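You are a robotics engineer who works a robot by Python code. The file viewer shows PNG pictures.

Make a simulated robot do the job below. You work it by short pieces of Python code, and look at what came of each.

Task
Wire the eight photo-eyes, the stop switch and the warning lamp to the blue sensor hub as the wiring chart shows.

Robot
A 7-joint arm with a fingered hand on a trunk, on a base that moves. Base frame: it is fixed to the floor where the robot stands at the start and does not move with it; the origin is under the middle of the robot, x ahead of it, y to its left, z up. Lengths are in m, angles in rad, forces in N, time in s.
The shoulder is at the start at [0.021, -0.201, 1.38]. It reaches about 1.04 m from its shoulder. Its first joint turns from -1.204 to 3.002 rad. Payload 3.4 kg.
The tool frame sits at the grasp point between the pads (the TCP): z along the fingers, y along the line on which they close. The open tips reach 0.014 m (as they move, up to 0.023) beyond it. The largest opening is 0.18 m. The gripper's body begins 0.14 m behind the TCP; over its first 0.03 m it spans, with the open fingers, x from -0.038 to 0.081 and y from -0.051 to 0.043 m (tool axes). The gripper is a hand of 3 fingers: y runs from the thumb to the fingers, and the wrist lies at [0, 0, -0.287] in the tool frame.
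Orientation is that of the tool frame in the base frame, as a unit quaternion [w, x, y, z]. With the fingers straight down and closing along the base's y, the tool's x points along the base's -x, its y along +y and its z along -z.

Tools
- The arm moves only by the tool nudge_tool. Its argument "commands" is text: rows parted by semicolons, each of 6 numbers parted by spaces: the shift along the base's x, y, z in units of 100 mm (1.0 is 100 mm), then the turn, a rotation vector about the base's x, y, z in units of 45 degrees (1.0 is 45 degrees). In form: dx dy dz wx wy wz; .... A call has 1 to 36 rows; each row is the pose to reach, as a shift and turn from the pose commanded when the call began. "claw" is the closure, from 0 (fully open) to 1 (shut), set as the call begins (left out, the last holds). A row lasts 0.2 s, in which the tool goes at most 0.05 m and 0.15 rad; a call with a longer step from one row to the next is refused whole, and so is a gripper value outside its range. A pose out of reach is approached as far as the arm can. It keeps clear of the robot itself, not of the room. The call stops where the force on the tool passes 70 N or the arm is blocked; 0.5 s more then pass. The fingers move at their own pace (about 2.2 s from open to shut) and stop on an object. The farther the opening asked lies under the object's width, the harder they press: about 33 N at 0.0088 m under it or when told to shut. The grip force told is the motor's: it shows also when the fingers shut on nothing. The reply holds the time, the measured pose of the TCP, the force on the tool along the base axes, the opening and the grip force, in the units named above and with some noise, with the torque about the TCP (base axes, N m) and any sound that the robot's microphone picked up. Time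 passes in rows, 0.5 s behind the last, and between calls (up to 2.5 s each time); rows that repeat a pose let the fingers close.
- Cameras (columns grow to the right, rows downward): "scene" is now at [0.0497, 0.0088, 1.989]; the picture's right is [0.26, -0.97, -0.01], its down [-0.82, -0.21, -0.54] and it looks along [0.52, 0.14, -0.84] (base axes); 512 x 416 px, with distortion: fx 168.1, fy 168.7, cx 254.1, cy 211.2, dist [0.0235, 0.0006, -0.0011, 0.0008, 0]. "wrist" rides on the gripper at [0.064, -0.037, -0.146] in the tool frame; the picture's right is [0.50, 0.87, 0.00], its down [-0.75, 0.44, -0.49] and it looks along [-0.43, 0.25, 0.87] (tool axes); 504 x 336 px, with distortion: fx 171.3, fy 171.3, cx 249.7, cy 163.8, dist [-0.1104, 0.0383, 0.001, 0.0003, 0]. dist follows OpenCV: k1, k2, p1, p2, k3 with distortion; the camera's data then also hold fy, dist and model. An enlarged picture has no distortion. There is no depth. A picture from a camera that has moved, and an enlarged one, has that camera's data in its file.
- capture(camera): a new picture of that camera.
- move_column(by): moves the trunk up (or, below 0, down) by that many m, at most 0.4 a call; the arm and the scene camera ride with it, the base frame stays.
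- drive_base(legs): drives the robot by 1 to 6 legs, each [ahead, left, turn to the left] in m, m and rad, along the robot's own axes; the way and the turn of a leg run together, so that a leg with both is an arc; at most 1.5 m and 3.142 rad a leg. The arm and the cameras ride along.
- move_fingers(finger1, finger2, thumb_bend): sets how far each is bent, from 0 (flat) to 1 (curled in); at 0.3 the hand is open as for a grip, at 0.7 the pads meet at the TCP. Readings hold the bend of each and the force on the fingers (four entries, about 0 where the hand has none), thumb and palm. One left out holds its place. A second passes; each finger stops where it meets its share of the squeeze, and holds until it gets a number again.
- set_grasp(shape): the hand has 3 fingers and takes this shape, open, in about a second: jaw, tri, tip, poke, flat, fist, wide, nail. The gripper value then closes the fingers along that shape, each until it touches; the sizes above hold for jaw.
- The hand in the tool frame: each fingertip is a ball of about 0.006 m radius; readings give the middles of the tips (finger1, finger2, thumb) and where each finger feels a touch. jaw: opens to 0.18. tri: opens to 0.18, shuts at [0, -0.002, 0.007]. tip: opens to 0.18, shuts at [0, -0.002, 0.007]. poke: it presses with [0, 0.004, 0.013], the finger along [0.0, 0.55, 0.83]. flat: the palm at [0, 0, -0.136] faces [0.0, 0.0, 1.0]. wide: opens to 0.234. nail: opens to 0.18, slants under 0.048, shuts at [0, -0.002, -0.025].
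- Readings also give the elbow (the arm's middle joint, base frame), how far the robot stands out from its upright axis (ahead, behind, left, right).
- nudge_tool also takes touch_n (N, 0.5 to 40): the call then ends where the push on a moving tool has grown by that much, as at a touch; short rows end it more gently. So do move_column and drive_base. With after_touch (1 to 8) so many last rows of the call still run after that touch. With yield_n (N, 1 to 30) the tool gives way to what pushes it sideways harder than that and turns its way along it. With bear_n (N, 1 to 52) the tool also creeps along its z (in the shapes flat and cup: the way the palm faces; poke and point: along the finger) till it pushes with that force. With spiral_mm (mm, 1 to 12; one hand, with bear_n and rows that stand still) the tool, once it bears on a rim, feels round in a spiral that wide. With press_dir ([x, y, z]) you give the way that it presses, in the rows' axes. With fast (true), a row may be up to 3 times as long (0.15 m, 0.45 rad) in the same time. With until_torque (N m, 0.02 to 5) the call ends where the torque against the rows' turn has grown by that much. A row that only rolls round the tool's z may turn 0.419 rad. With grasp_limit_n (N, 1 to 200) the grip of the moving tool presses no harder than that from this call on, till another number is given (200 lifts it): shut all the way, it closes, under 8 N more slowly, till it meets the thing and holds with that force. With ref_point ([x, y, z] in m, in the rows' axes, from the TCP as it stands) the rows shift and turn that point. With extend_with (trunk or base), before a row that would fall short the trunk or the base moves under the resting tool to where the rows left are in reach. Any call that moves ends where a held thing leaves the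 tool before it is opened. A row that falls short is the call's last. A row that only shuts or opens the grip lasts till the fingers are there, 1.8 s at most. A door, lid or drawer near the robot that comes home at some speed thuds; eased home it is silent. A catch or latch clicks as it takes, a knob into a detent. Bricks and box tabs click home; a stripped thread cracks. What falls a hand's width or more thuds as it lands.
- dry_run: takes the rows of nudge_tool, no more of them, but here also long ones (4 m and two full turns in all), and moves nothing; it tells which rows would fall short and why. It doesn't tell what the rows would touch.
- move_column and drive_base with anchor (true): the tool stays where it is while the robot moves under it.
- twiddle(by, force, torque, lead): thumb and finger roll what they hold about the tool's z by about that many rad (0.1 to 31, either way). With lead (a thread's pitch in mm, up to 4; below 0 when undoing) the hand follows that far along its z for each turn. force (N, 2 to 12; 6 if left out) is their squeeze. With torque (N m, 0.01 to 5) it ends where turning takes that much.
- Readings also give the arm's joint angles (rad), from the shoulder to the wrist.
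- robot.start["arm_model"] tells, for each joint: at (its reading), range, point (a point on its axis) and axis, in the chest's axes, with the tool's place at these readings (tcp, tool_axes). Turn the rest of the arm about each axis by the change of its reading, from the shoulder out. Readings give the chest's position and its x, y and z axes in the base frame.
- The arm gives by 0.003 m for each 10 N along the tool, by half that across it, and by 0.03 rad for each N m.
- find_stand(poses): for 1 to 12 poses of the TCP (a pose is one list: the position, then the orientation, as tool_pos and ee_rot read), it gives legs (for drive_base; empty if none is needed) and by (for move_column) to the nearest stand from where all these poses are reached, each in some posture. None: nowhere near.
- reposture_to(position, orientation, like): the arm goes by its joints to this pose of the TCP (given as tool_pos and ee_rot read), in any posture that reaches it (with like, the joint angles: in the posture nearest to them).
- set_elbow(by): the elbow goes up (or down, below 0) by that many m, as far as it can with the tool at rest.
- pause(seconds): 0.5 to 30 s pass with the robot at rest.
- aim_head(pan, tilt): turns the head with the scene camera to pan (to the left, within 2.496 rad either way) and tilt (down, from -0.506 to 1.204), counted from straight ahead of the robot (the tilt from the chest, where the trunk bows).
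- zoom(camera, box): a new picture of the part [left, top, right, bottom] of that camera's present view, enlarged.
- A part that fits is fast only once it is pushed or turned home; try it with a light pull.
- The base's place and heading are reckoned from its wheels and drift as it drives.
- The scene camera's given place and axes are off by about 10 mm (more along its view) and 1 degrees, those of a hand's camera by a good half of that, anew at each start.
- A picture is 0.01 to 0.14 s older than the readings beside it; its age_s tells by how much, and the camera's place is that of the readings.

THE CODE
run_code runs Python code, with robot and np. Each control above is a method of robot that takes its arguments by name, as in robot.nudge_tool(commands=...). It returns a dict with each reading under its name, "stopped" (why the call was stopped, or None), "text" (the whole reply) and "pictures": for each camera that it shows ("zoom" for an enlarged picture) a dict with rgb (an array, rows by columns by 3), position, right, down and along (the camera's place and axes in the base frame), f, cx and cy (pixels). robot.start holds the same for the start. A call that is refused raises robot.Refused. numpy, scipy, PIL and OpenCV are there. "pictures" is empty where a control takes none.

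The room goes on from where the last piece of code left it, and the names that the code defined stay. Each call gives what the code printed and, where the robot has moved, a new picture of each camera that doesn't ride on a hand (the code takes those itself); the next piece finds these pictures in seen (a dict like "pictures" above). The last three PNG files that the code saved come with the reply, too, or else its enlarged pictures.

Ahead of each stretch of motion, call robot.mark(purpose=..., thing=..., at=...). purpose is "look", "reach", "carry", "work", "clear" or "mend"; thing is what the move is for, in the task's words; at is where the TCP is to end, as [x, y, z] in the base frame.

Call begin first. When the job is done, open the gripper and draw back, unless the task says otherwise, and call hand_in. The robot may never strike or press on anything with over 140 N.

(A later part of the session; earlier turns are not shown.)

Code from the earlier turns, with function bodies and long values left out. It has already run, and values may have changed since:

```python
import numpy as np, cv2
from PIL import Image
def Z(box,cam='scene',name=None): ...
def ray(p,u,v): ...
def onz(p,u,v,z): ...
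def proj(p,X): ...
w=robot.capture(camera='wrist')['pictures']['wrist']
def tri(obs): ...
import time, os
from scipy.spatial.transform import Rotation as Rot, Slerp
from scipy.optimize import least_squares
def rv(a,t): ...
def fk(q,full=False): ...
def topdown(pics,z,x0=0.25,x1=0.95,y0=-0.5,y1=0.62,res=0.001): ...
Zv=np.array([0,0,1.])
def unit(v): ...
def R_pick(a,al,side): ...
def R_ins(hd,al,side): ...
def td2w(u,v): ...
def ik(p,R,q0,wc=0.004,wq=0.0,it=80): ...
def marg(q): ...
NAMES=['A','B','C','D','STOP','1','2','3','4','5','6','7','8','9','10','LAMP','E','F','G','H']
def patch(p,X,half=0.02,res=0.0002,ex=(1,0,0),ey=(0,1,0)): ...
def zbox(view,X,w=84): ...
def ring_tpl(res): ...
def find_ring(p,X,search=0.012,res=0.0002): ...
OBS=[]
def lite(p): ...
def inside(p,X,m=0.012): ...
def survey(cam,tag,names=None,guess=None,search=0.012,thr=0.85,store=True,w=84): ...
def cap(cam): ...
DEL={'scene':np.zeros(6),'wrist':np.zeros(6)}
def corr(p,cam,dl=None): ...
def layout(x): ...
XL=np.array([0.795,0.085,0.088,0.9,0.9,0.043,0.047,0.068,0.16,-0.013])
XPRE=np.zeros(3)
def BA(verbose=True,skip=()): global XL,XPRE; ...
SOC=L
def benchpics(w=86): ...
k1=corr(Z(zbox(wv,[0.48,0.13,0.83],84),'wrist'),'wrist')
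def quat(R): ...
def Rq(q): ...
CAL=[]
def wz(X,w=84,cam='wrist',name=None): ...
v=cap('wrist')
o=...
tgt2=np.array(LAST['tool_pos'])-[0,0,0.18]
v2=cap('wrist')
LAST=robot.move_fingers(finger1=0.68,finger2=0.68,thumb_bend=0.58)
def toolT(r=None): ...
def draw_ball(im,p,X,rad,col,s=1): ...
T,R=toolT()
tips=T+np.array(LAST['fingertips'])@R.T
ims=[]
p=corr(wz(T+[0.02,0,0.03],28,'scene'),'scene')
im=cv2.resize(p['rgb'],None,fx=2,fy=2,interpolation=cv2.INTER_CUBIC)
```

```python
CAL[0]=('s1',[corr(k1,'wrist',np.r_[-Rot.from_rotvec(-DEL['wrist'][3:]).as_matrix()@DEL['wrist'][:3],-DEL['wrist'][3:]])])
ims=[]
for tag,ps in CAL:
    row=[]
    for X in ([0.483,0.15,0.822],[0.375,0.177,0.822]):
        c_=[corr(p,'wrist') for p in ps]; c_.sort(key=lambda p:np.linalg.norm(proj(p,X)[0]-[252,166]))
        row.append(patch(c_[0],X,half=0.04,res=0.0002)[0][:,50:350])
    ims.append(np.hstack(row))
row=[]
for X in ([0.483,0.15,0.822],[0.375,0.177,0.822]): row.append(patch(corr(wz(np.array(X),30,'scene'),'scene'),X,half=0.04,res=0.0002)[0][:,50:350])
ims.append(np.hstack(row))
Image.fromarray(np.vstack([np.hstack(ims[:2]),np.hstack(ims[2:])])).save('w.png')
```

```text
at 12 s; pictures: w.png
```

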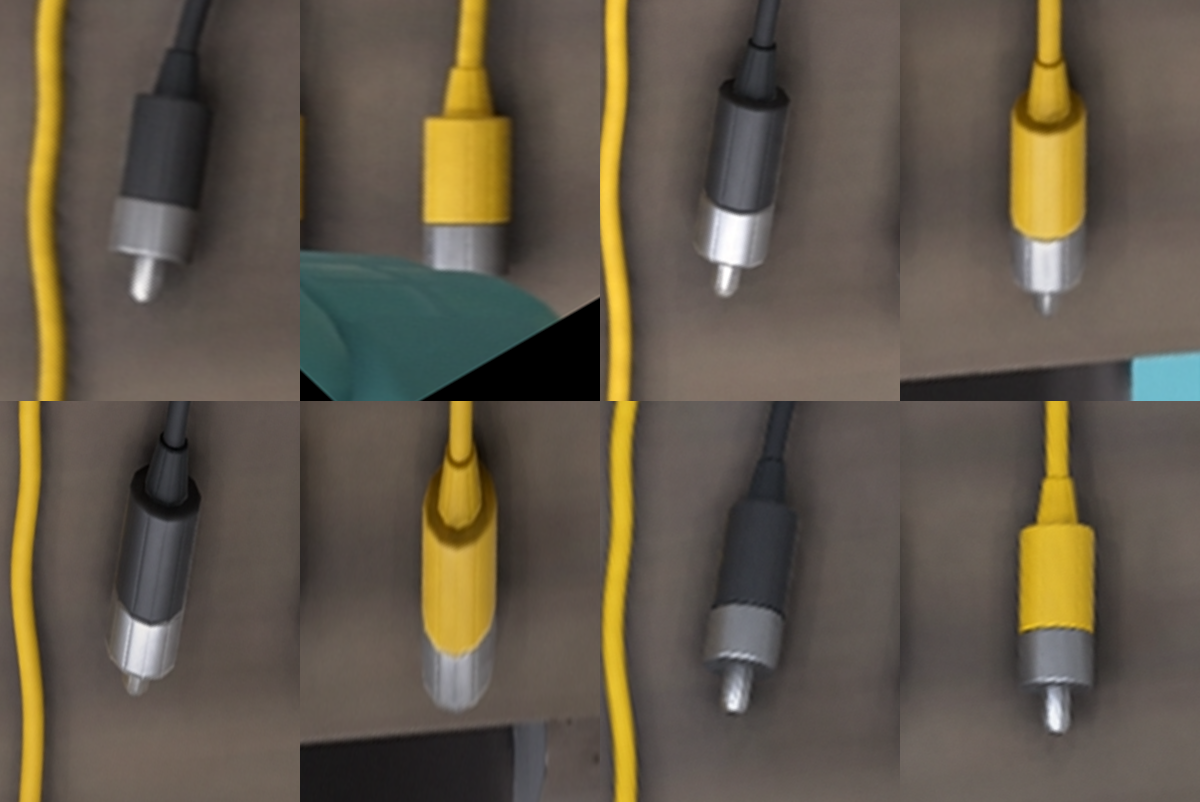

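```python
from scipy.optimize import minimize
from scipy.ndimage import map_coordinates
PR,PLEN,PCOL,PINR,PINL=0.0075,0.0325,0.011,0.0025,0.010
def plug_edges(p,F,a):
    """F: middle of the front face, a: axis toward the pin. returns points, tangents, weights"""
    o=p['position']; M=F-a*PLEN/2; v=o-M; c=v@a; e1=v-c*a; d=np.linalg.norm(e1); e1/=d; e2=np.cross(a,e1)
    P=[];Tn=[];W=[]
    def line(s0,s1,r0,r1,n,w):
        for sg in (1,-1):
            for t in np.linspace(0.08,0.92,n):
                r=r0+(r1-r0)*t; th=np.arccos(r/d); P.append(F+a*(s0+(s1-s0)*t)+r*(np.cos(th)*e1+sg*np.sin(th)*e2)); Tn.append(a); W.append(w)
    def arc(s,r,t0,t1,n,w):
        for t in np.linspace(t0,t1,n):
            P.append(F+a*s+r*(np.cos(t)*e1+np.sin(t)*e2)); Tn.append(-np.sin(t)*e1+np.cos(t)*e2); W.append(w)
    line(-PLEN,0,PR,PR,16,1.0)
    arc(-PCOL,PR,-1.25,1.25,13,1.0)
    arc(0,PR,-1.25,1.25,11,0.7); arc(-PLEN,PR,-1.25,1.25,11,0.6)
    sl=abs(c)/d   # axial shift of the near rim in the picture
    if c<0:
        arc(-PLEN,PR,1.7,2.3,3,0.7); arc(-PLEN,PR,-2.3,-1.7,3,0.7)
        s0=min(PR*sl,0.0085)
        line(s0,max(s0,PINL-0.002)+1e-4,PINR,PINR,3,1.0 if s0<0.007 else 0.0); line(-PLEN-0.010,-PLEN-min(PR*sl,0.009),0.003,0.0042,2,0.5)
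    else:
        arc(0,PR,1.7,2.3,3,0.7); arc(0,PR,-2.3,-1.7,3,0.7)
        line(0.002,PINL-0.002,PINR,PINR,3,1.0); line(-PLEN-0.010,-PLEN-min(PR*sl,0.009),0.003,0.0042,2,0.5)
    vv=unit(v); u=unit(a-(a@vv)*vv)
    for t in (-0.6,0,0.6):
        P.append(F+a*(PINL-PINR)+PINR*(np.cos(t)*u+np.sin(t)*e2)); Tn.append(-np.sin(t)*u+np.cos(t)*e2); W.append(1.0 if (c>0 or PR*sl<0.0105) else 0.0)
    return np.array(P),np.array(Tn),np.array(W)
def feat(p,sig):
    key=('ft',round(sig,2)); c=p.setdefault('cache',{})
    if key not in c:
        f=np.log(p['rgb'].astype(np.float32)+25); l=f.mean(2)
        g=np.stack([l,1.2*(f[...,0]-f[...,2]),2.0*(f[...,0]-f[...,1])],2); g=cv2.GaussianBlur(g,(0,0),sig)
        gx=cv2.Sobel(g,cv2.CV_32F,1,0,ksize=3)/8*sig; gy=cv2.Sobel(g,cv2.CV_32F,0,1,ksize=3)/8*sig
        rgb=p['rgb'].astype(np.float32); teal=((rgb[...,1]>rgb[...,0]*1.25+4)&(rgb[...,2]>rgb[...,0]*1.2+4)).astype(np.uint8)
        ok=1-cv2.dilate(teal,np.ones((int(2*sig)*2+1,)*2,np.uint8)).astype(np.float32)
        c[key]=(gx,gy,ok)
    return c[key]
def plug_score(p,F,a,sig_mm):
    P,Tn,W=plug_edges(p,F,a); uv=proj(p,P); t=proj(p,P+Tn*0.0005)-uv; t/=np.linalg.norm(t,axis=1)[:,None]+1e-9
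    if 'ppm' not in p: p['ppm']=p['f']/((F-p['position'])@p['along'])/1000
    gx,gy,ok=feat(p,max(0.9,sig_mm*p['ppm'])); mx=uv[:,0].astype(np.float32)[None]; my=uv[:,1].astype(np.float32)[None]
    GX=np.stack([map_coordinates(gx[...,i],[uv[:,1],uv[:,0]],order=1) for i in range(3)],1); GY=np.stack([map_coordinates(gy[...,i],[uv[:,1],uv[:,0]],order=1) for i in range(3)],1)
    OK=map_coordinates(ok,[uv[:,1],uv[:,0]],order=1)
    gn=np.linalg.norm(GX*-t[:,1:2]+GY*t[:,0:1],axis=1); gt=np.linalg.norm(GX*t[:,0:1]+GY*t[:,1:2],axis=1)
    s=np.maximum(gn-gt,0); s=s/(s+0.08)
    return ((s*OK+0.3*(1-OK))*W).sum()/max(W.sum(),1)
def draw_plug(p,F,a,im=None,col=(255,0,0),s=1):
    im=p['rgb'].copy() if im is None else im
    P,Tn,W=plug_edges(p,F,a)
    for (u,v),w in zip(proj(p,P),W):
        if w>0: cv2.circle(im,(int((u*s+(s-1)/2)*16),int((v*s+(s-1)/2)*16)),18,col,-1,cv2.LINE_AA,4)
    return im
def crop(im,p,X,n=150,s=1):
    u,v=(proj(p,X)[0]*s).astype(int); im=cv2.copyMakeBorder(im,n,n,n,n,cv2.BORDER_CONSTANT); u=int(np.clip(u,0,im.shape[1]-2*n)); v=int(np.clip(v,0,im.shape[0]-2*n)); return im[v:v+2*n,u:u+2*n]
def show_plug(p,F,a,size=300):
    ppm=p['f']/((F-p['position'])@p['along'])/1000; s=max(1,int(round(size/60/ppm)))
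    im=cv2.resize(p['rgb'],None,fx=s,fy=s,interpolation=cv2.INTER_CUBIC)
    return crop(draw_plug(p,F,a,im,s=s),p,F-a*0.015,size//2,s)
def fit_lying(pics,F0,a0,z=None,rng=0.004,dyaw=0.15,freez=False):
    z=F0[2] if z is None else z; y0=np.arctan2(a0[1],a0[0]); M0=F0-a0*0.016
    def pose(x):
        a=np.array([np.cos(y0+x[2]*0.05),np.sin(y0+x[2]*0.05),0]); return np.array([M0[0]+x[0]*1e-3,M0[1]+x[1]*1e-3,z+(x[3]*1e-3 if freez else 0)])+a*0.016,a
    def sc(x,sg): F,a=pose(x); return -np.mean([plug_score(p,F,a,sg) for p in pics])
    g=np.arange(-rng*1000,rng*1000+0.1,2.0); c=[np.array([i,j,k,0]) for i in g for j in g for k in np.arange(-dyaw,dyaw+1e-6,0.15)/0.05]
    c.sort(key=lambda x:sc(x,1.0)); best=[]
    for x in c[:3]:
        n=4 if freez else 3; x=x[:n]
        for sg in (0.8,0.35):
            r=minimize(sc,x,args=(sg,),method='Nelder-Mead',options=dict(initial_simplex=np.vstack([x,x+np.eye(n)*sg]),xatol=0.04,fatol=5e-4)); x=r.x
        best.append((r.fun,x))
    f,x=min(best,key=lambda t:t[0]); return (*pose(x),-f)
def pick_pic(ps,X,cam='wrist'):
    c_=[corr(p,cam) for p in ps]; c_.sort(key=lambda p:np.linalg.norm(proj(p,X)[0]-[252,166])); p=c_[0]; p.pop('ppm',None); return p
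t0=time.time(); ims=[]
G={'K1a':(np.array([0.472,0.1505,0.822]),unit([-1,0.13,0])),'K1b':(np.array([0.464,0.110,0.822]),unit([-1,0.15,0]))}
for k,(F0,a0) in G.items():
    row=[]
    for tag,ps in CAL+[('sc',None)]:
        p=pick_pic(ps,F0) if ps else corr(wz(F0,30,'scene'),'scene')
        F,a,s=fit_lying([p],F0,a0); print(k,tag,F,a,round(s,2)); row.append(show_plug(p,F,a))
    ims.append(np.hstack(row))
Image.fromarray(np.vstack(ims)).save('w.png'); print(time.time()-t0)
```

```text
K1a s1 [0.4714 0.1505 0.822 ] [-0.9832  0.1827  0.    ] 0.38
K1a s2 [0.4731 0.1539 0.822 ] [-0.9879  0.1551  0.    ] 0.35
K1a s3 [0.4745 0.1521 0.822 ] [-0.9909  0.1345  0.    ] 0.31
K1a sc [0.469  0.1522 0.822 ] [-0.9867  0.1624  0.    ] 0.35
K1b s1 [0.4649 0.1095 0.822 ] [-0.9843  0.1762  0.    ] 0.38
K1b s2 [0.4667 0.1131 0.822 ] [-0.9889  0.1483  0.    ] 0.35
K1b s3 [0.4681 0.1111 0.822 ] [-0.9895  0.1443  0.    ] 0.32
K1b sc [0.4624 0.1112 0.822 ] [-0.9863  0.1648  0.    ] 0.35
10.117797613143921
at 12 s; pictures: w.png
```

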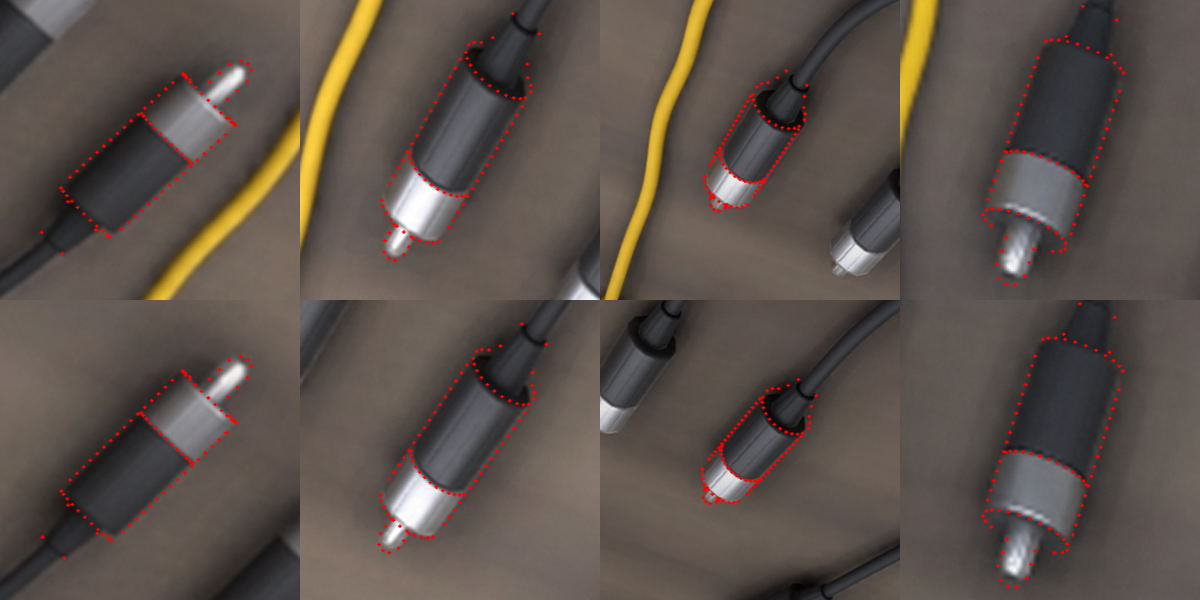

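```python
G['L4b']=(np.array([0.357,0.176,0.822]),unit([-1,0.0,0])); G['L4a']=(np.array([0.357,0.219,0.822]),unit([-1,0.0,0]))
G['K2a']=(np.array([0.391,0.081,0.822]),unit([-1,0.4,0])); G['K2b']=(np.array([0.383,0.042,0.822]),unit([-1,0.55,0]))
PR=0.0071; PLEN=0.032
fits=[]
for k,(F0,a0) in G.items():
    for tag,ps in CAL+[('s3',None)]:
        cam='wrist' if ps else 'scene'
        if tag=='s1' and k[0]=='L' or tag=='s1' and k=='K2b': continue
        raw=min(ps,key=lambda p:np.linalg.norm(proj(corr(p,cam),F0)[0]-[252,166])) if ps else wz(F0,30,'scene')
        p=corr(raw,cam); p.pop('ppm',None)
        if not inside(p,F0-a0*0.016,0.02): continue
        F,a,s=fit_lying([p],F0,a0,z=0.820); fits.append([k,cam,tag,raw,p,F,a,s]); print(k,cam,tag,F,a,round(s,2))
def tot(d):
    global PR,PLEN,PCOL,PINR,PINL
    PR,PLEN,PCOL,PINR,PINL=np.array(d)*1e-3
    return -np.mean([plug_score(p,F+a*(PCOL-0.011),a,0.35) for k,cam,tag,raw,p,F,a,s in fits])
x=np.array([7.1,32,11,2.5,10]); r=minimize(tot,x,method='Nelder-Mead',options=dict(initial_simplex=np.vstack([x,x+np.eye(5)*0.3]),xatol=0.02,fatol=1e-4)); print(r.x,r.fun); tot(r.x)
```

```text
K1a wrist s1 [0.4718 0.1516 0.82  ] [-0.9821  0.1885  0.    ] 0.42
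K1a wrist s2 [0.4721 0.154  0.82  ] [-0.9892  0.1468  0.    ] 0.43
K1a wrist s3 [0.4724 0.1516 0.82  ] [-0.9884  0.1521  0.    ] 0.41
K1a scene s3 [0.4698 0.152  0.82  ] [-0.9887  0.15    0.    ] 0.42
K1b wrist s1 [0.4653 0.1104 0.82  ] [-0.9847  0.1742  0.    ] 0.42
K1b wrist s2 [0.4656 0.1129 0.82  ] [-0.9898  0.1423  0.    ] 0.44
K1b wrist s3 [0.4658 0.1106 0.82  ] [-0.9894  0.1454  0.    ] 0.41
K1b scene s3 [0.4632 0.1108 0.82  ] [-0.9894  0.1452  0.    ] 0.42
L4b wrist s2 [0.3601 0.1778 0.82  ] [-1.      0.0083  0.    ] 0.59
L4b wrist s3 [0.361  0.1756 0.82  ] [-0.9999  0.0141  0.    ] 0.63
L4b scene s3 [0.3578 0.1756 0.82  ] [-1.      0.0046  0.    ] 0.57
L4a wrist s2 [0.3604 0.2198 0.82  ] [-1.     0.009  0.   ] 0.6
L4a wrist s3 [0.3611 0.2177 0.82  ] [-0.9999  0.0149  0.    ] 0.62
L4a scene s3 [0.3582 0.2176 0.82  ] [-1.      0.0048  0.    ] 0.57
K2a wrist s2 [0.3996 0.0799 0.82  ] [-0.9285  0.3712  0.    ] 0.39
K2a wrist s3 [0.3894 0.0793 0.82  ] [-0.9791  0.2032  0.    ] 0.19
K2a scene s3 [0.3967 0.078  0.82  ] [-0.9253  0.3793  0.    ] 0.42
K2b wrist s2 [0.3916 0.0414 0.82  ] [-0.8745  0.4851  0.    ] 0.4
K2b wrist s3 [0.3918 0.0395 0.82  ] [-0.8778  0.479   0.    ] 0.39
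K2b scene s3 [0.3889 0.0397 0.82  ] [-0.8598  0.5106  0.    ] 0.4
[ 7.0016 31.8105 11.0009  1.3053  8.6106] -0.47327319355781644
at 12 s; pictures: 151_zoom.png, 153_zoom.png, 155_zoom.png
```

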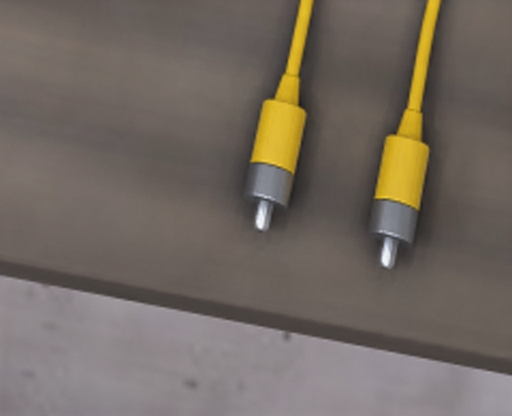

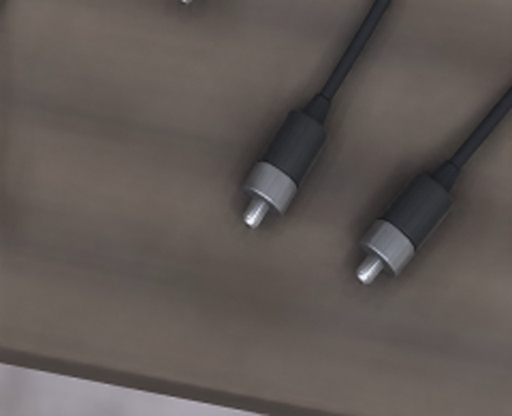

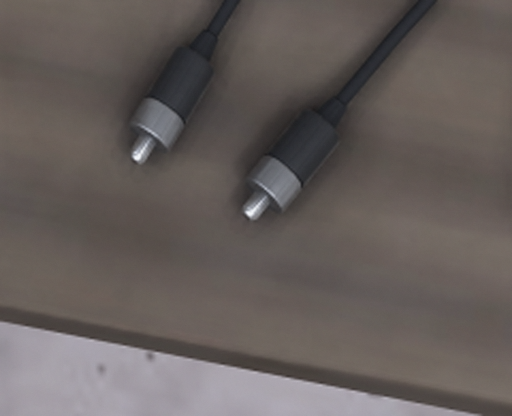

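```python
PR,PLEN,PCOL,PINR,PINL=0.007,0.032,0.011,0.0023,0.0095
for k,cam,tag,raw,p,F,a,s in fits:
    if s>0.3:
        u,v=proj(p,F-a*0.011)[0]; OBS.append((cam,tag,'P_'+k,{kk:vv for kk,vv in raw.items() if kk not in('rgb','cache','ppm')},u,v))
FREE={'P_'+k:np.array([F0[0]+0.011,F0[1]]) for k,(F0,a0) in G.items()}; ZP=0.82
def lite(p): return {k:v for k,v in p.items() if k not in ('rgb','cache','ppm')}
def survey(cam,tag,names=None,search=0.006,thr=0.85,store=True,w=84):
    view=corr(cap(cam),cam); names=list(names or NAMES); out={}; pics=[]
    for k in names:
        X=SOC[k]
        if not inside(view,X): continue
        pp=next((q for q in pics if inside(q[1],X,0.012+search)),None)
        if pp is None:
            d=(X-view['position'])@view['along']; ww=int(np.clip(171*(0.05+3*search)/d*1.5,w,200))
            raw=Z(zbox(view,X,ww),cam); pp=(raw,corr(raw,cam)); pics.append(pp)
        C,sc,uv=find_ring(pp[1],X,search)
        if sc>thr:
            out[k]=(C,sc)
            if store: OBS.append((cam,tag,k,lite(pp[0]),uv[0],uv[1]))
    return out
o=survey('scene','s3',search=0.008); print({k:np.round((C-SOC[k])[:2]*1000,1).tolist() for k,(C,s) in o.items()})
TOOLPTS=[]  # (cam, tag, known base point, pic, u, v)
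def BA(verbose=True,skip=(),nominal=False):
    global XL,XPRE,ZP,JIT
    obs=[o for o in OBS if o[1] not in skip]; tags=sorted({(o[0],o[1]) for o in obs}); fn=list(FREE); nt=len(tags)
    groups={}
    for cam,tag,k,p,u,v in obs: groups.setdefault((cam,tag,p['f'],p['cx'],p['cy'],tuple(p['position'])),[p,[],[]]); g=groups[(cam,tag,p['f'],p['cx'],p['cy'],tuple(p['position']))]; g[1].append(k); g[2].append((u,v))
    def f(x,det=False):
        L=layout(x[:10]); D={'scene':x[10:16],'wrist':x[16:22]}; pre=x[22:25]; J={t:x[26+6*i:32+6*i] for i,t in enumerate(tags)}; R=[]
        for i,k in enumerate(fn): L[k]=np.r_[x[26+6*nt+2*i:28+6*nt+2*i],x[25]]
        for key,(p,ks,uv) in groups.items():
            cam,tag=key[:2]; X=np.array([L[k] for k in ks])
            if tag=='pre': X=X@rv(Zv,pre[2]).T+[pre[0],pre[1],0]
            q=corr(p,cam,D[cam]+J[(cam,tag)]); dist=np.linalg.norm(X-q['position'],axis=1)
            sg=np.hypot(0.3*max(1,p['f']/1000),np.array([0.0002 if k[0]=='P' else 0.00008 for k in ks])*p['f']/dist)
            R.append(((proj(q,X)-uv)/sg[:,None]).ravel())
        R=np.concatenate(R)
        if det: return R
        pr=[x[10:13]/[0.006,0.006,0.012],x[13:16]/0.012,x[16:19]/[0.004,0.004,0.007],x[19:22]/0.007,pre/[0.01,0.01,0.02],[(x[3]-x[4])/0.0003]]
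        if nominal: pr.append((x[5:10]-[0.044,0.048,0.07,0.165,-0.014])/0.00003)
        for t in tags: pr.append(J[t]/[0.0004,0.0004,0.0004,0.001,0.001,0.001])
        return np.concatenate([R]+pr)
    x0=np.r_[XL,DEL['scene'],DEL['wrist'],XPRE,ZP,np.concatenate([JIT.get(t,np.zeros(6)) for t in tags]),np.concatenate([FREE[k] for k in fn])]
    s=least_squares(f,x0,x_scale=0.01,loss='soft_l1',f_scale=2.0,max_nfev=15)
    XL=s.x[:10]; DEL['scene']=s.x[10:16]; DEL['wrist']=s.x[16:22]; XPRE=s.x[22:25]; ZP=s.x[25]
    for i,k in enumerate(fn): FREE[k]=s.x[26+6*nt+2*i:28+6*nt+2*i]
    JIT={t:s.x[26+6*i:32+6*i] for i,t in enumerate(tags)}
    sd=np.sqrt(np.diag(np.linalg.inv(s.jac.T@s.jac)))
    if verbose:
        print('layout',XL,'\n   sd',sd[:10]); print('scene',DEL['scene'],sd[10:16]); print('wrist',DEL['wrist'],sd[16:22]); print('ZP',ZP,sd[25],'pre',XPRE,'rms',np.sqrt((f(s.x,True)**2).mean()))
        if verbose>1:
            for t in tags: print('   ',t,JIT[t]*1000)
    return layout(XL)
JIT={}
SOC=BA(2); print(FREE)
T,R=toolT(); tips=T+np.array(LAST['fingertips'])@R.T
pw=[wz(X,84) for X in tips]; 
ims=[]
for raw in pw:
    p=corr(raw,'wrist'); im=p['rgb'].copy()
    for Y in tips: draw_ball(im,p,Y,0.006,(255,0,0))
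    ims.append(im[:332])
p=corr(wz(T+[0.01,0,0.0],28,'scene'),'scene'); im=p['rgb'].copy()
for Y in tips: draw_ball(im,p,Y,0.006,(255,0,0))
Image.fromarray(np.vstack([np.hstack(ims[:2]),np.hstack([ims[2],im[42:374,4:508]])])).save('w.png')
```

```text
{'A': [-1.2, -0.6], 'B': [-1.2, -0.6], 'C': [-1.1, -0.6], 'D': [-1.1, -0.6], 'STOP': [-1.2, -0.6], '1': [-1.3, -0.5], '2': [-1.2, -0.5], '6': [-1.2, -0.5], '7': [-1.2, -0.5], '10': [-1.2, -0.6], 'LAMP': [-1.1, -0.6], 'G': [-1.1, -0.5], 'H': [-1.1, -0.4]}
layout [ 0.8154  0.1126  0.0881  0.8755  0.8757  0.044   0.0482  0.0701  0.1652 -0.0141] 
   sd [0.0016 0.0018 0.0042 0.0047 0.0047 0.0001 0.0002 0.0002 0.0004 0.0001]
scene [-0.0015  0.0002  0.0015  0.0006 -0.0182  0.0003] [0.0016 0.0041 0.0038 0.0032 0.0024 0.0036]
wrist [-0.0002  0.0001 -0.0002 -0.      0.0001  0.0038] [0.001  0.003  0.0034 0.002  0.0024 0.0036]
ZP 0.8185917566153338 0.004502152679558185 pre [-0.0028  0.002  -0.0016] rms 0.32018540565208803
    ('scene', 'pre') [ 0.0364  0.0337  0.0519 -0.2739  0.0928 -0.0606]
    ('scene', 's1') [-0.0424  0.0189 -0.1057 -0.137   0.0537  0.0695]
    ('scene', 's2') [-0.0241  0.0219 -0.0547 -0.1412  0.0609  0.0862]
    ('scene', 's3') [-0.2062 -0.066   0.1249  0.4371 -0.334   0.0079]
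    ('wrist', 'pre') [ 0.2167  0.0121 -0.0404  0.1358  0.2014 -0.0714]
    ('wrist', 's1') [ 1.1646 -0.1438 -0.4462  0.7783  1.3485  0.0591]
    ('wrist', 's2') [-0.0371  0.3179  0.2988 -0.868  -0.4454  0.6106]
    ('wrist', 's3') [-1.5834 -0.2705  0.1497  0.0319 -1.0442 -0.3158]
{'P_K1a': array([0.4811, 0.1519]), 'P_K1b': array([0.4745, 0.1107]), 'P_L4b': array([0.3688, 0.1775]), 'P_L4a': array([0.3691, 0.2197]), 'P_K2a': array([0.4072, 0.0755]), 'P_K2b': array([0.3987, 0.0353])}
at 12 s; pictures: w.png
```

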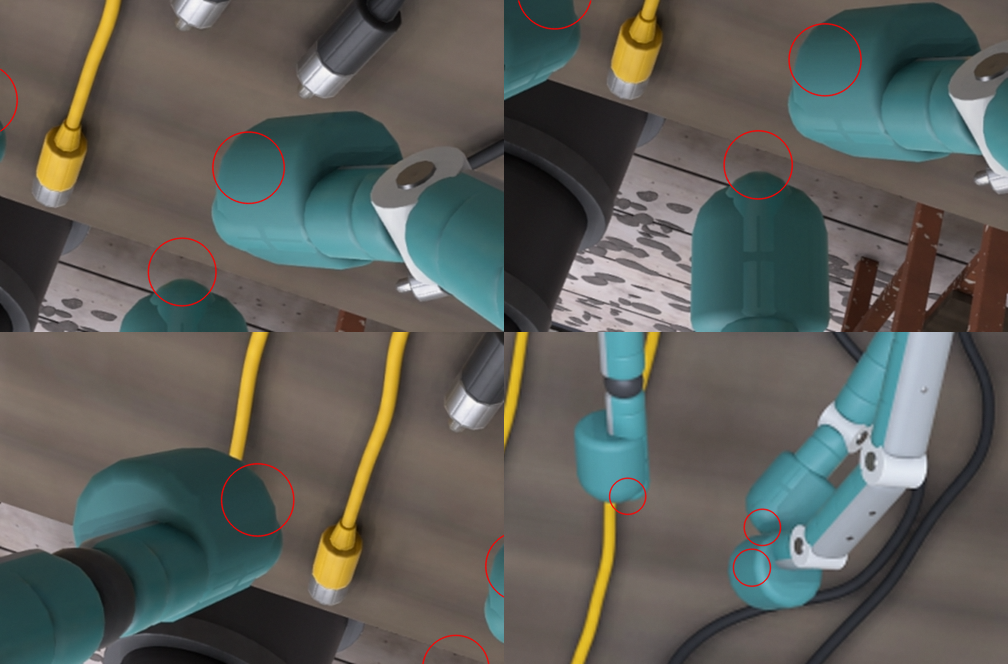

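```python
KNOWN={}
for i,(u,v) in enumerate([(247,207),(255,205),(247,208)]):
    KNOWN['N%d'%i]=tips[i].copy(); OBS.append(('wrist','s3','N%d'%i,lite(pw[i]),u,v))
_layout=layout
def layout(x):
    L=_layout(x); L.update(KNOWN); return L
save=(XL.copy(),{k:v.copy() for k,v in DEL.items()},ZP,dict(FREE),dict(JIT))
SOC=BA(2); print(FREE)
ims=[]
for raw in pw:
    p=corr(raw,'wrist'); im=p['rgb'].copy()
    for Y in tips: draw_ball(im,p,Y,0.006,(255,0,0))
    ims.append(im[:332])
p=corr(wz(T+[0.01,0,0.0],28,'scene'),'scene'); im=p['rgb'].copy()
for Y in tips: draw_ball(im,p,Y,0.006,(255,0,0))
Image.fromarray(np.vstack([np.hstack(ims[:2]),np.hstack([ims[2],im[42:374,4:508]])])).save('w.png')
p=cap('wrist'); print('cam in tool',R.T@(p['position']-T),R.T@p['right'],R.T@p['down'],R.T@p['along'])
for tag,ps in CAL: print(tag,ps[0]['position'],ps[-1]['position'])
```

```text
layout [ 0.8149  0.1104  0.0832  0.8684  0.8685  0.0441  0.0483  0.0701  0.1653 -0.0142] 
   sd [0.0007 0.001  0.0027 0.0013 0.0013 0.0001 0.0001 0.0001 0.0003 0.0001]
scene [-0.0032  0.0008  0.0067 -0.0016 -0.0153  0.0047] [0.0011 0.0035 0.0017 0.0029 0.0017 0.0023]
wrist [ 0.0017 -0.0068  0.0046 -0.0018 -0.0026  0.0081] [0.0006 0.0006 0.0006 0.0017 0.0015 0.0023]
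ZP 0.8102053541707267 0.000745711120058438 pre [-0.0019  0.0021 -0.0018] rms 0.4951823645663601
    ('scene', 'pre') [ 0.002   0.0362 -0.1115 -0.2513  0.106   0.101 ]
    ('scene', 's1') [ 0.0002  0.0022 -0.0742 -0.0045  0.0572  0.0408]
    ('scene', 's2') [ 0.0043  0.0013 -0.0317 -0.0043  0.0728  0.0658]
    ('scene', 's3') [-0.0262 -0.0427  0.2537  0.1729 -0.2166  0.0185]
    ('wrist', 'pre') [-0.0171  0.0784  0.0224  0.0509 -0.6831 -0.2501]
    ('wrist', 's1') [ 0.5082  0.111  -0.0988  0.269   0.6864 -0.5691]
    ('wrist', 's2') [ 0.2298  0.1484 -0.0302 -0.2448  0.0672  1.1703]
    ('wrist', 's3') [-1.014  -0.4356  0.1104  0.0163 -0.1914  0.145 ]
{'P_K1a': array([0.4808, 0.1514]), 'P_K1b': array([0.474 , 0.1102]), 'P_L4b': array([0.3685, 0.1775]), 'P_L4a': array([0.3691, 0.2197]), 'P_K2a': array([0.4065, 0.0749]), 'P_K2b': array([0.3975, 0.035 ])}
cam in tool [ 0.0654 -0.0348 -0.1465] [0.499  0.8666 0.0016] [-0.7539  0.435  -0.4923] [-0.4273  0.2445  0.8705]
s1 [ 0.3984 -0.1482  1.3829] [ 0.3984 -0.1482  1.3829]
s2 [0.6724 0.1555 1.2106] [0.6724 0.1555 1.2106]
s3 [0.6713 0.1545 1.0309] [0.6713 0.1545 1.0309]
at 12 s; pictures: w.png
```

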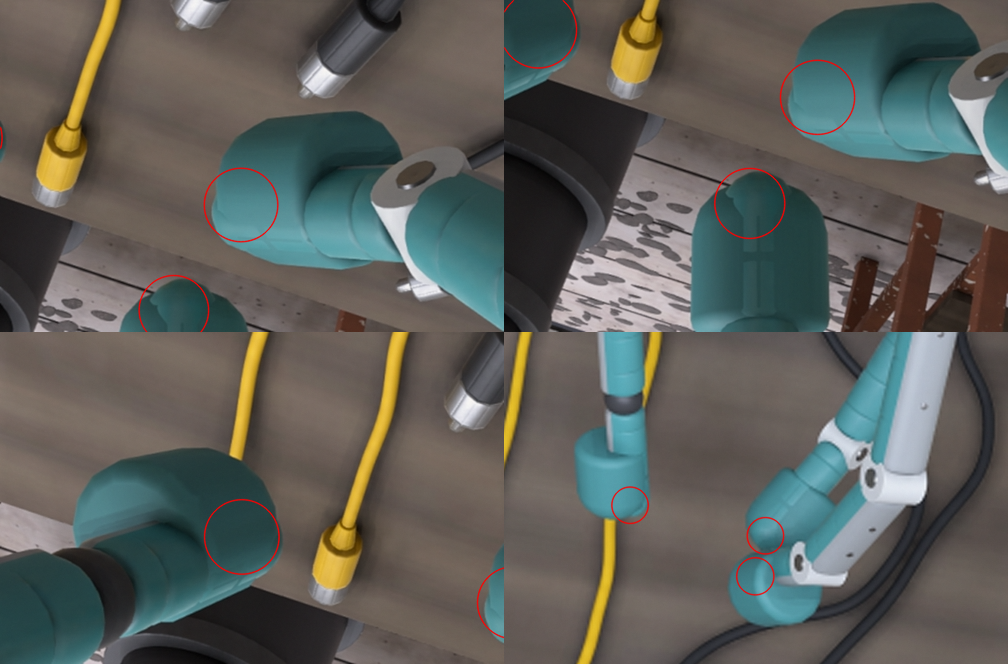

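```python
def camtool(p,r):
    T,R=toolT(r); Rm=np.stack([p['right'],p['down'],p['along']],1); return R.T@(p['position']-T),R.T@Rm
print(camtool(w,robot.start)); 
print(camtool(CAL[0][1][0],dict(tool_pos=[0.461,-0.1105,1.2368],ee_rot=[0,0,1,0]))[0])
print(camtool(CAL[1][1][0],dict(tool_pos=[0.5384,0.1418,1.1157],ee_rot=[-0.024,0.963,-0.081,-0.258]))[0])
print(camtool(CAL[2][1][0],dict(tool_pos=[0.5374,0.1419,0.937],ee_rot=[-0.022,0.962,-0.08,-0.258]))[0])
for i in range(3):
    p=cap('wrist'); print(p['position'],p['along'],camtool(p,LAST)[0])
print(camtool(p,LAST)[1])
def fkw(r):
    C=np.array(r['chest axes']).T; p_,R_=fk(np.array(r['joint angles'])); return np.array(r['chest position'])+C@p_,C@R_
for r_ in (robot.start,LAST):
    p_,R_=fkw(r_); T,R=toolT(r_); print(p_-T,Rot.from_matrix(R_@R.T).as_rotvec())
print(LAST['tool_pos'],LAST['ee_rot'])
```

```text
(array([ 0.0629, -0.037 , -0.1464]), array([[ 0.5034, -0.7515, -0.4265],
       [ 0.8641,  0.4376,  0.2487],
       [-0.0002, -0.4937,  0.8696]]))
[ 0.0626 -0.0377 -0.1461]
[ 0.065  -0.0365 -0.147 ]
[ 0.0655 -0.0347 -0.1463]
[0.6714 0.1542 1.0306] [-0.8359 -0.1072 -0.5384] [ 0.0654 -0.0348 -0.1465]
[0.6714 0.1542 1.0306] [-0.8359 -0.1072 -0.5384] [ 0.0654 -0.0348 -0.1465]
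[0.6714 0.1542 1.0306] [-0.8359 -0.1072 -0.5384] [ 0.0654 -0.0348 -0.1465]
[[ 0.499  -0.7539 -0.4273]
 [ 0.8666  0.435   0.2445]
 [ 0.0016 -0.4923  0.8705]]
[-0.0013  0.0076  0.0039] [-0.0044 -0.0029  0.0043]
[-0.0007  0.0065  0.0023] [-0.0035 -0.0016 -0.0017]
[0.5373, 0.1415, 0.9367] [-0.022, 0.962, -0.08, -0.259]
at 12 s; pictures: none, as the robot has not moved
```

```python
_r=np.array([0.5,np.sqrt(3)/2,0]); _a=unit([-0.4268,0.2464,0.870]); MROT=np.stack([_r,np.cross(_a,_r),_a],1); MPOS=np.array([0.064,-0.037,-0.1463])
def tool_from_cam(raw):
    Rm=np.stack([raw['right'],raw['down'],raw['along']],1); U,_,Vt=np.linalg.svd(Rm); Rt=U@Vt@MROT.T
    return np.array(raw['position'])-Rt@MPOS,Rt
Tc,Rc=tool_from_cam(pw[0]); tipsc=Tc+np.array(LAST['fingertips'])@Rc.T
for i in range(3): KNOWN['N%d'%i]=tipsc[i].copy()
SOC=BA(2,nominal=True); print(FREE)
ims=[]
for raw in pw:
    p=corr(raw,'wrist'); im=p['rgb'].copy()
    for Y in tipsc: draw_ball(im,p,Y,0.006,(255,0,0))
    ims.append(im[:332])
p=corr(wz(T+[0.01,0,0.0],28,'scene'),'scene'); im=p['rgb'].copy()
for Y in tipsc: draw_ball(im,p,Y,0.006,(255,0,0))
for Y in tips: draw_ball(im,p,Y,0.006,(255,255,0))
Image.fromarray(np.vstack([np.hstack(ims[:2]),np.hstack([ims[2],im[42:374,4:508]])])).save('w.png')
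```

```text
layout [ 0.8144  0.1091  0.0829  0.8684  0.8684  0.044   0.048   0.07    0.165  -0.014 ] 
   sd [0.0006 0.0011 0.0029 0.0011 0.0011 0.     0.     0.     0.     0.    ]
scene [-0.0018  0.001   0.009  -0.0018 -0.0152  0.005 ] [0.0011 0.0031 0.001  0.0025 0.0017 0.0025]
wrist [ 0.0032 -0.0074  0.0052 -0.0023 -0.0042  0.0082] [0.0005 0.0005 0.0006 0.0016 0.0015 0.0025]
ZP 0.8099245294416659 0.0006397114180013695 pre [-0.0022  0.0025 -0.0017] rms 0.48950955531781454
    ('scene', 'pre') [-0.1046  0.0331 -0.036  -0.2854 -0.3826  0.0983]
    ('scene', 's1') [ 0.1029  0.0104  0.0521 -0.025   0.2006  0.0785]
    ('scene', 's2') [ 0.0855  0.0088  0.0713 -0.0287  0.2295  0.0974]
    ('scene', 's3') [ 0.0684 -0.0328  0.1409  0.1489 -0.0261  0.005 ]
    ('wrist', 'pre') [-0.2123 -0.0271  0.0623  0.0898 -0.3906  0.0419]
    ('wrist', 's1') [-0.3512 -0.2407 -0.089   0.0711  0.1733 -0.7178]
    ('wrist', 's2') [ 0.6947  0.1875 -0.01   -0.3144  0.6713  1.3044]
    ('wrist', 's3') [ 0.1329 -0.0502  0.122  -0.1144 -1.5265 -0.1653]
{'P_K1a': array([0.4811, 0.15  ]), 'P_K1b': array([0.4744, 0.1089]), 'P_L4b': array([0.3691, 0.1761]), 'P_L4a': array([0.3697, 0.2182]), 'P_K2a': array([0.4069, 0.0738]), 'P_K2b': array([0.398 , 0.0339])}
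at 12 s; pictures: w.png
```

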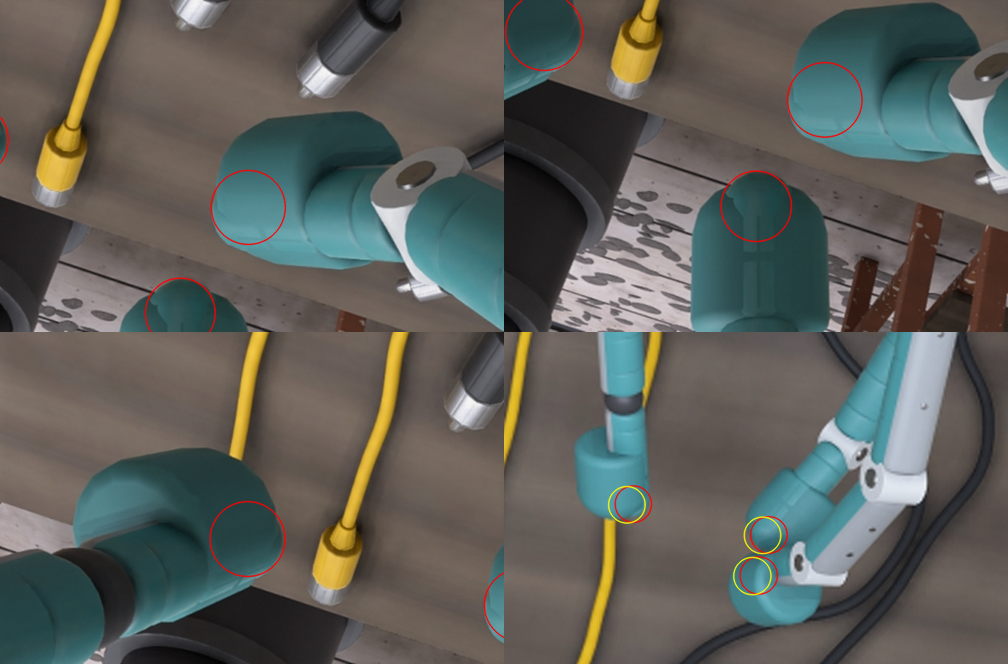

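```python
LOG=[]
def now():
    raw=cap('wrist'); return tool_from_cam(raw)
def rows_txt(T0,R0_,poses):
    return '; '.join(' '.join('%.5f'%v for v in np.r_[(T-T0)/0.1,Rot.from_matrix(R@R0_.T).as_rotvec()/(np.pi/4)]) for T,R in poses)
def brief(r):
    keys=['stopped','t','tool_pos','force','mean force','ft_torque','grip_force','bend','finger forces','joint angles']
    s=' | '.join(f"{k}: {r[k]}" for k in keys if r.get(k) is not None)
    known=('t:','tool_pos','ee_rot','force','mean force','ft_torque','finger_gap','grip_force','shape','bend','finger forces','fingertips','joint angles','elbow','trunk travel','robot x','stands out','chest','head pan')
    ex=[l for l in r['text'].split('\n') if l and not l.startswith(known)]
    print(s,*ex,sep='\n   ')
def nudge(T0,R0_,poses,quiet=False,**kw):
    global LAST
    LAST=robot.nudge_tool(commands=rows_txt(T0,R0_,poses),**kw); LOG.append(LAST['text'])
    if not quiet: brief(LAST)
    return LAST
from scipy.interpolate import PchipInterpolator
def path(keys,vmax=0.045,wmax=0.135,ease=True):
    """smooth rows through key poses (first = present)"""
    Ts=np.array([k[0] for k in keys]); R0_=keys[0][1]; Ws=np.array([Rot.from_matrix(k[1]@R0_.T).as_rotvec() for k in keys])
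    c=np.r_[0,np.cumsum(np.maximum(np.linalg.norm(np.diff(Ts,axis=0),axis=1)/vmax,np.linalg.norm(np.diff(Ws,axis=0),axis=1)/wmax)+1e-6)]
    f=PchipInterpolator(c,np.hstack([Ts,Ws])); s=np.linspace(0,c[-1],400); X=f(s)
    Rs=Rot.from_rotvec(X[:,3:]); dc=np.maximum(np.linalg.norm(np.diff(X[:,:3],axis=0),axis=1)/vmax,(Rs[1:]*Rs[:-1].inv()).magnitude()/wmax); cc=np.r_[0,np.cumsum(dc)]; Ltot=cc[-1]
    n=max(1,int(np.ceil(Ltot)))
    while True:
        w=np.ones(n)
        if ease and n>=3: w[0]=0.5; w[-1]=0.35; 
        if ease and n>=5: w[-2]=0.7
        if Ltot/w.sum()<=1.0: break
        n+=1
    ss=np.interp(np.cumsum(w)/w.sum()*Ltot,cc,s); X=f(ss)
    return [(x[:3],Rot.from_rotvec(x[3:]).as_matrix()@R0_) for x in X]
def fingers(f1=None,f2=None,th=None):
    global LAST
    kw={k:v for k,v in dict(finger1=f1,finger2=f2,thumb_bend=th).items() if v is not None}
    LAST=robot.move_fingers(**kw); LOG.append(LAST['text']); brief(LAST); print('   tips',LAST['fingertips'],'gap',LAST['finger_gap']); return LAST
ZT=ZP-PR
def grasp_pose(F,a,tips,al=np.radians(30),roll=np.radians(5),station=0.021,clear=0.002,h=0.0063):
    R=R_pick(a,al,-1); R=rv(unit([a[0],a[1],0]),roll*np.sign(np.cross(a,R[:,1])[2]))@R
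    tw=np.array(tips)@R.T; lat=unit(R[:,1]*[1,1,0]-(R[:,1]@a)*a)
    T=F-a*station; T=T-a*(tw[2]@a)+lat*(PR+0.006+clear-tw[0]@lat); T[2]=F[2]-PR+h-tw[:,2].min()
    return T,R
robot.mark(purpose='reach',thing='black lead for the warning lamp',at=[0.49,0.14,0.82])
fingers(0.70,0.70,0.61)
F0,a0=G['K1a']; p=corr(wz(F0),'wrist'); F,a,s=fit_lying([p],np.array([0.470,0.1515,ZP]),a0); print(F,a,s)
T0,R0_=now(); Tg,Rg=grasp_pose(F,a,LAST['fingertips']); print(Tg,(Tg+np.array(LAST['fingertips'])@Rg.T)-[0,0,ZT])
nudge(T0,R0_,path([(T0,R0_),(Tg+[0,0,0.025],Rg)]))
p=corr(wz(F),'wrist'); F,a,s=fit_lying([p],F,a,rng=0.002,dyaw=0); print(F,a,s)
sp=corr(wz(F,30,'scene'),'scene')
Image.fromarray(np.hstack([draw_plug(p,F,a)[:332],sp['rgb'][42:374]])).save('w.png')
```

```text
t: 13.2 | tool_pos: [0.5373, 0.1415, 0.9366] | force: [-0.3, 0.6, -0.5] | mean force: [-0.11, -0.05, 0.48] | ft_torque: [-0.02, -0.02, -0.03] | grip_force: 0.0 | bend: [0.7, 0.7, 0.61] | finger forces: [0.1, 0.1, 0.0, 0.0, 0.0, 0.1] | joint angles: [1.524, 0.597, -1.482, 1.349, -1.239, 1.881, -0.583]
   tips [[0.0058, 0.0033, 0.0064], [-0.0055, 0.0036, 0.0072], [0.0003, -0.0269, 0.0071]] gap 0.0153
[0.4704 0.1509 0.8099] [-0.9894  0.1451  0.    ] 0.4297811198644188
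[0.4928 0.1365 0.8178] [[0.494  0.1323 0.0068]
 [0.484  0.1339 0.0118]
 [0.4934 0.163  0.0063]]
t: 14.5 | tool_pos: [0.4924, 0.1381, 0.8424] | force: [0.1, 0.4, 0.4] | ft_torque: [-0.03, -0.02, 0.04] | grip_force: 0.1 | bend: [0.7, 0.7, 0.61] | finger forces: [0.1, 0.0, 0.0, 0.0, 0.1, 0.0] | joint angles: [1.431, 0.609, -1.597, 1.463, -1.328, 1.758, -0.531]
   joints allow a turn about the tool's z of: [3.665, -2.443]
[0.4727 0.1531 0.8099] [-0.9889  0.1483  0.    ] 0.423366388426412
at 14 s; pictures: scene, w.png
```

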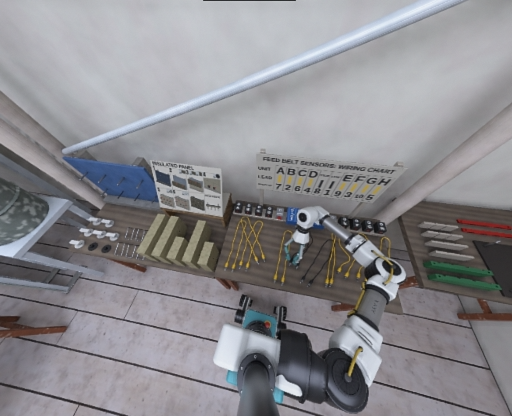

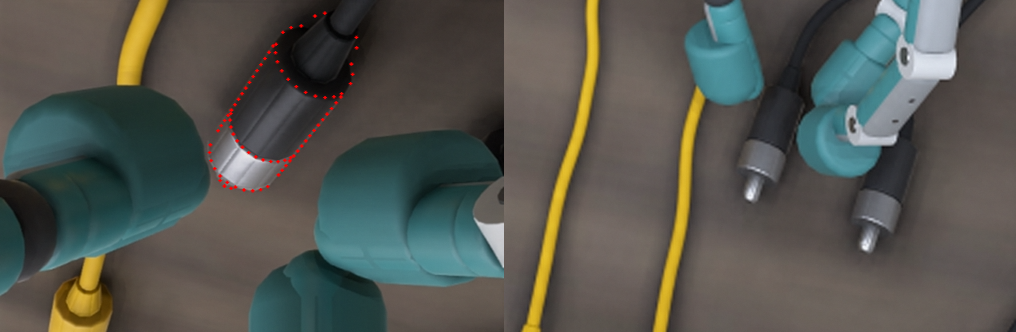

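```python
T0,R0_=now(); Tg,Rg=grasp_pose(F,a,LAST['fingertips']); print(T0,Tg)
robot.mark(purpose='reach',thing='black lead for the warning lamp',at=Tg.tolist())
poses=[(Tg+[0,0,h],Rg) for h in (0.019,0.014,0.010,0.007,0.004,0.002,0.0,-0.0015,-0.003)]
nudge(T0,R0_,poses,touch_n=2.0)
T1,R1=now(); print(T1-Tg,(T1+np.array(LAST['fingertips'])@R1.T)-[0,0,ZT],LAST['fingertips'])
p=corr(wz(F),'wrist'); F2,a2,s=fit_lying([p],F,a,rng=0.002,dyaw=0); print(F2,a2,s)
sp=corr(wz(F,30,'scene'),'scene')
Image.fromarray(np.hstack([draw_plug(p,F2,a2)[:332],sp['rgb'][42:374]])).save('w.png')
```

```text
[0.4938 0.1385 0.8413] [0.4951 0.1387 0.8178]
t: 16.6 | tool_pos: [0.4945, 0.1371, 0.8166] | force: [0.0, 0.6, 1.5] | ft_torque: [0.03, -0.01, 0.05] | grip_force: 0.0 | bend: [0.7, 0.7, 0.61] | finger forces: [0.1, 0.0, 0.0, 0.1, 0.9, 0.0] | joint angles: [1.4, 0.595, -1.613, 1.426, -1.353, 1.733, -0.546]
   touch: [-, -, [0.0042, -0.0288, 0.0136]]
   joints allow a turn about the tool's z of: [3.665, -2.443]
[-0.0003 -0.0014 -0.0009] [[0.4959 0.1329 0.006 ]
 [0.4859 0.1346 0.011 ]
 [0.4954 0.1636 0.0052]] [[0.0058, 0.0033, 0.0064], [-0.0055, 0.0036, 0.0072], [0.0003, -0.0269, 0.0071]]
[0.4714 0.1523 0.8099] [-0.9847  0.1744  0.    ] 0.45293284619911933
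at 17 s; pictures: scene, w.png
```

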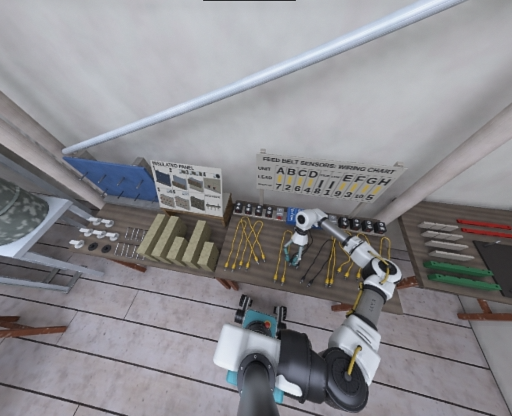

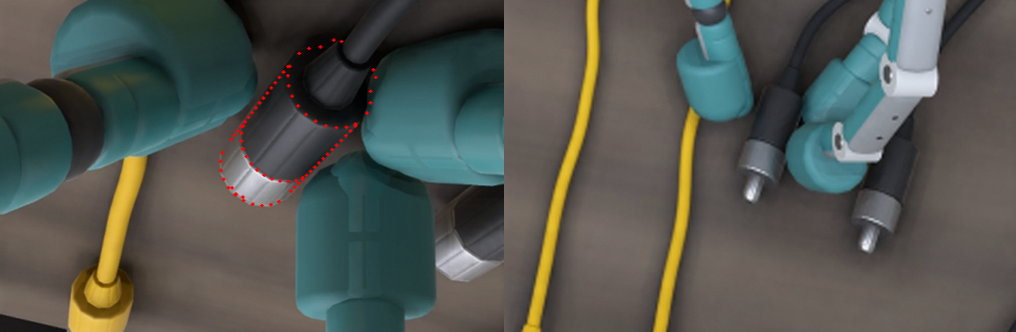

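```python
robot.mark(purpose='reach',thing='black lead for the warning lamp',at=T1.tolist())
fingers(th=0.70)
T1,R1=now(); print((T1+np.array(LAST['fingertips'])@R1.T)-[0,0,ZT])
p=corr(wz(F),'wrist'); F2,a2,s=fit_lying([p],F2+[0,-0.003,0],a2,rng=0.004,dyaw=0.15); print(F2,a2,s)
sp=corr(wz(F,30,'scene'),'scene')
Image.fromarray(np.hstack([draw_plug(p,F2,a2)[:332],sp['rgb'][42:374]])).save('w.png')
```

```text
t: 17.8 | tool_pos: [0.4945, 0.1381, 0.8184] | force: [0.2, -2.0, 5.5] | mean force: [1.13, 0.11, 3.4] | ft_torque: [0.1, 0.0, 0.01] | grip_force: 8.8 | bend: [0.7, 0.7, 0.66] | finger forces: [3.7, 3.3, 0.1, 0.0, 10.7, 0.1] | joint angles: [1.4, 0.597, -1.609, 1.424, -1.349, 1.735, -0.548]
   touch: [[0.0047, -0.0009, 0.0079], [-0.0043, -0.0006, 0.0121], [0.0017, -0.0191, 0.0129]]
   tips [[0.0054, 0.0025, 0.0076], [-0.006, 0.0033, 0.008], [0.0002, -0.0198, 0.0106]] gap 0.0084
[[0.4955 0.134  0.0059]
 [0.4855 0.1352 0.0113]
 [0.4929 0.1569 0.0038]]
[0.4712 0.1482 0.8099] [-0.9928  0.1196  0.    ] 0.35383377337752514
at 18 s; pictures: scene, w.png
```

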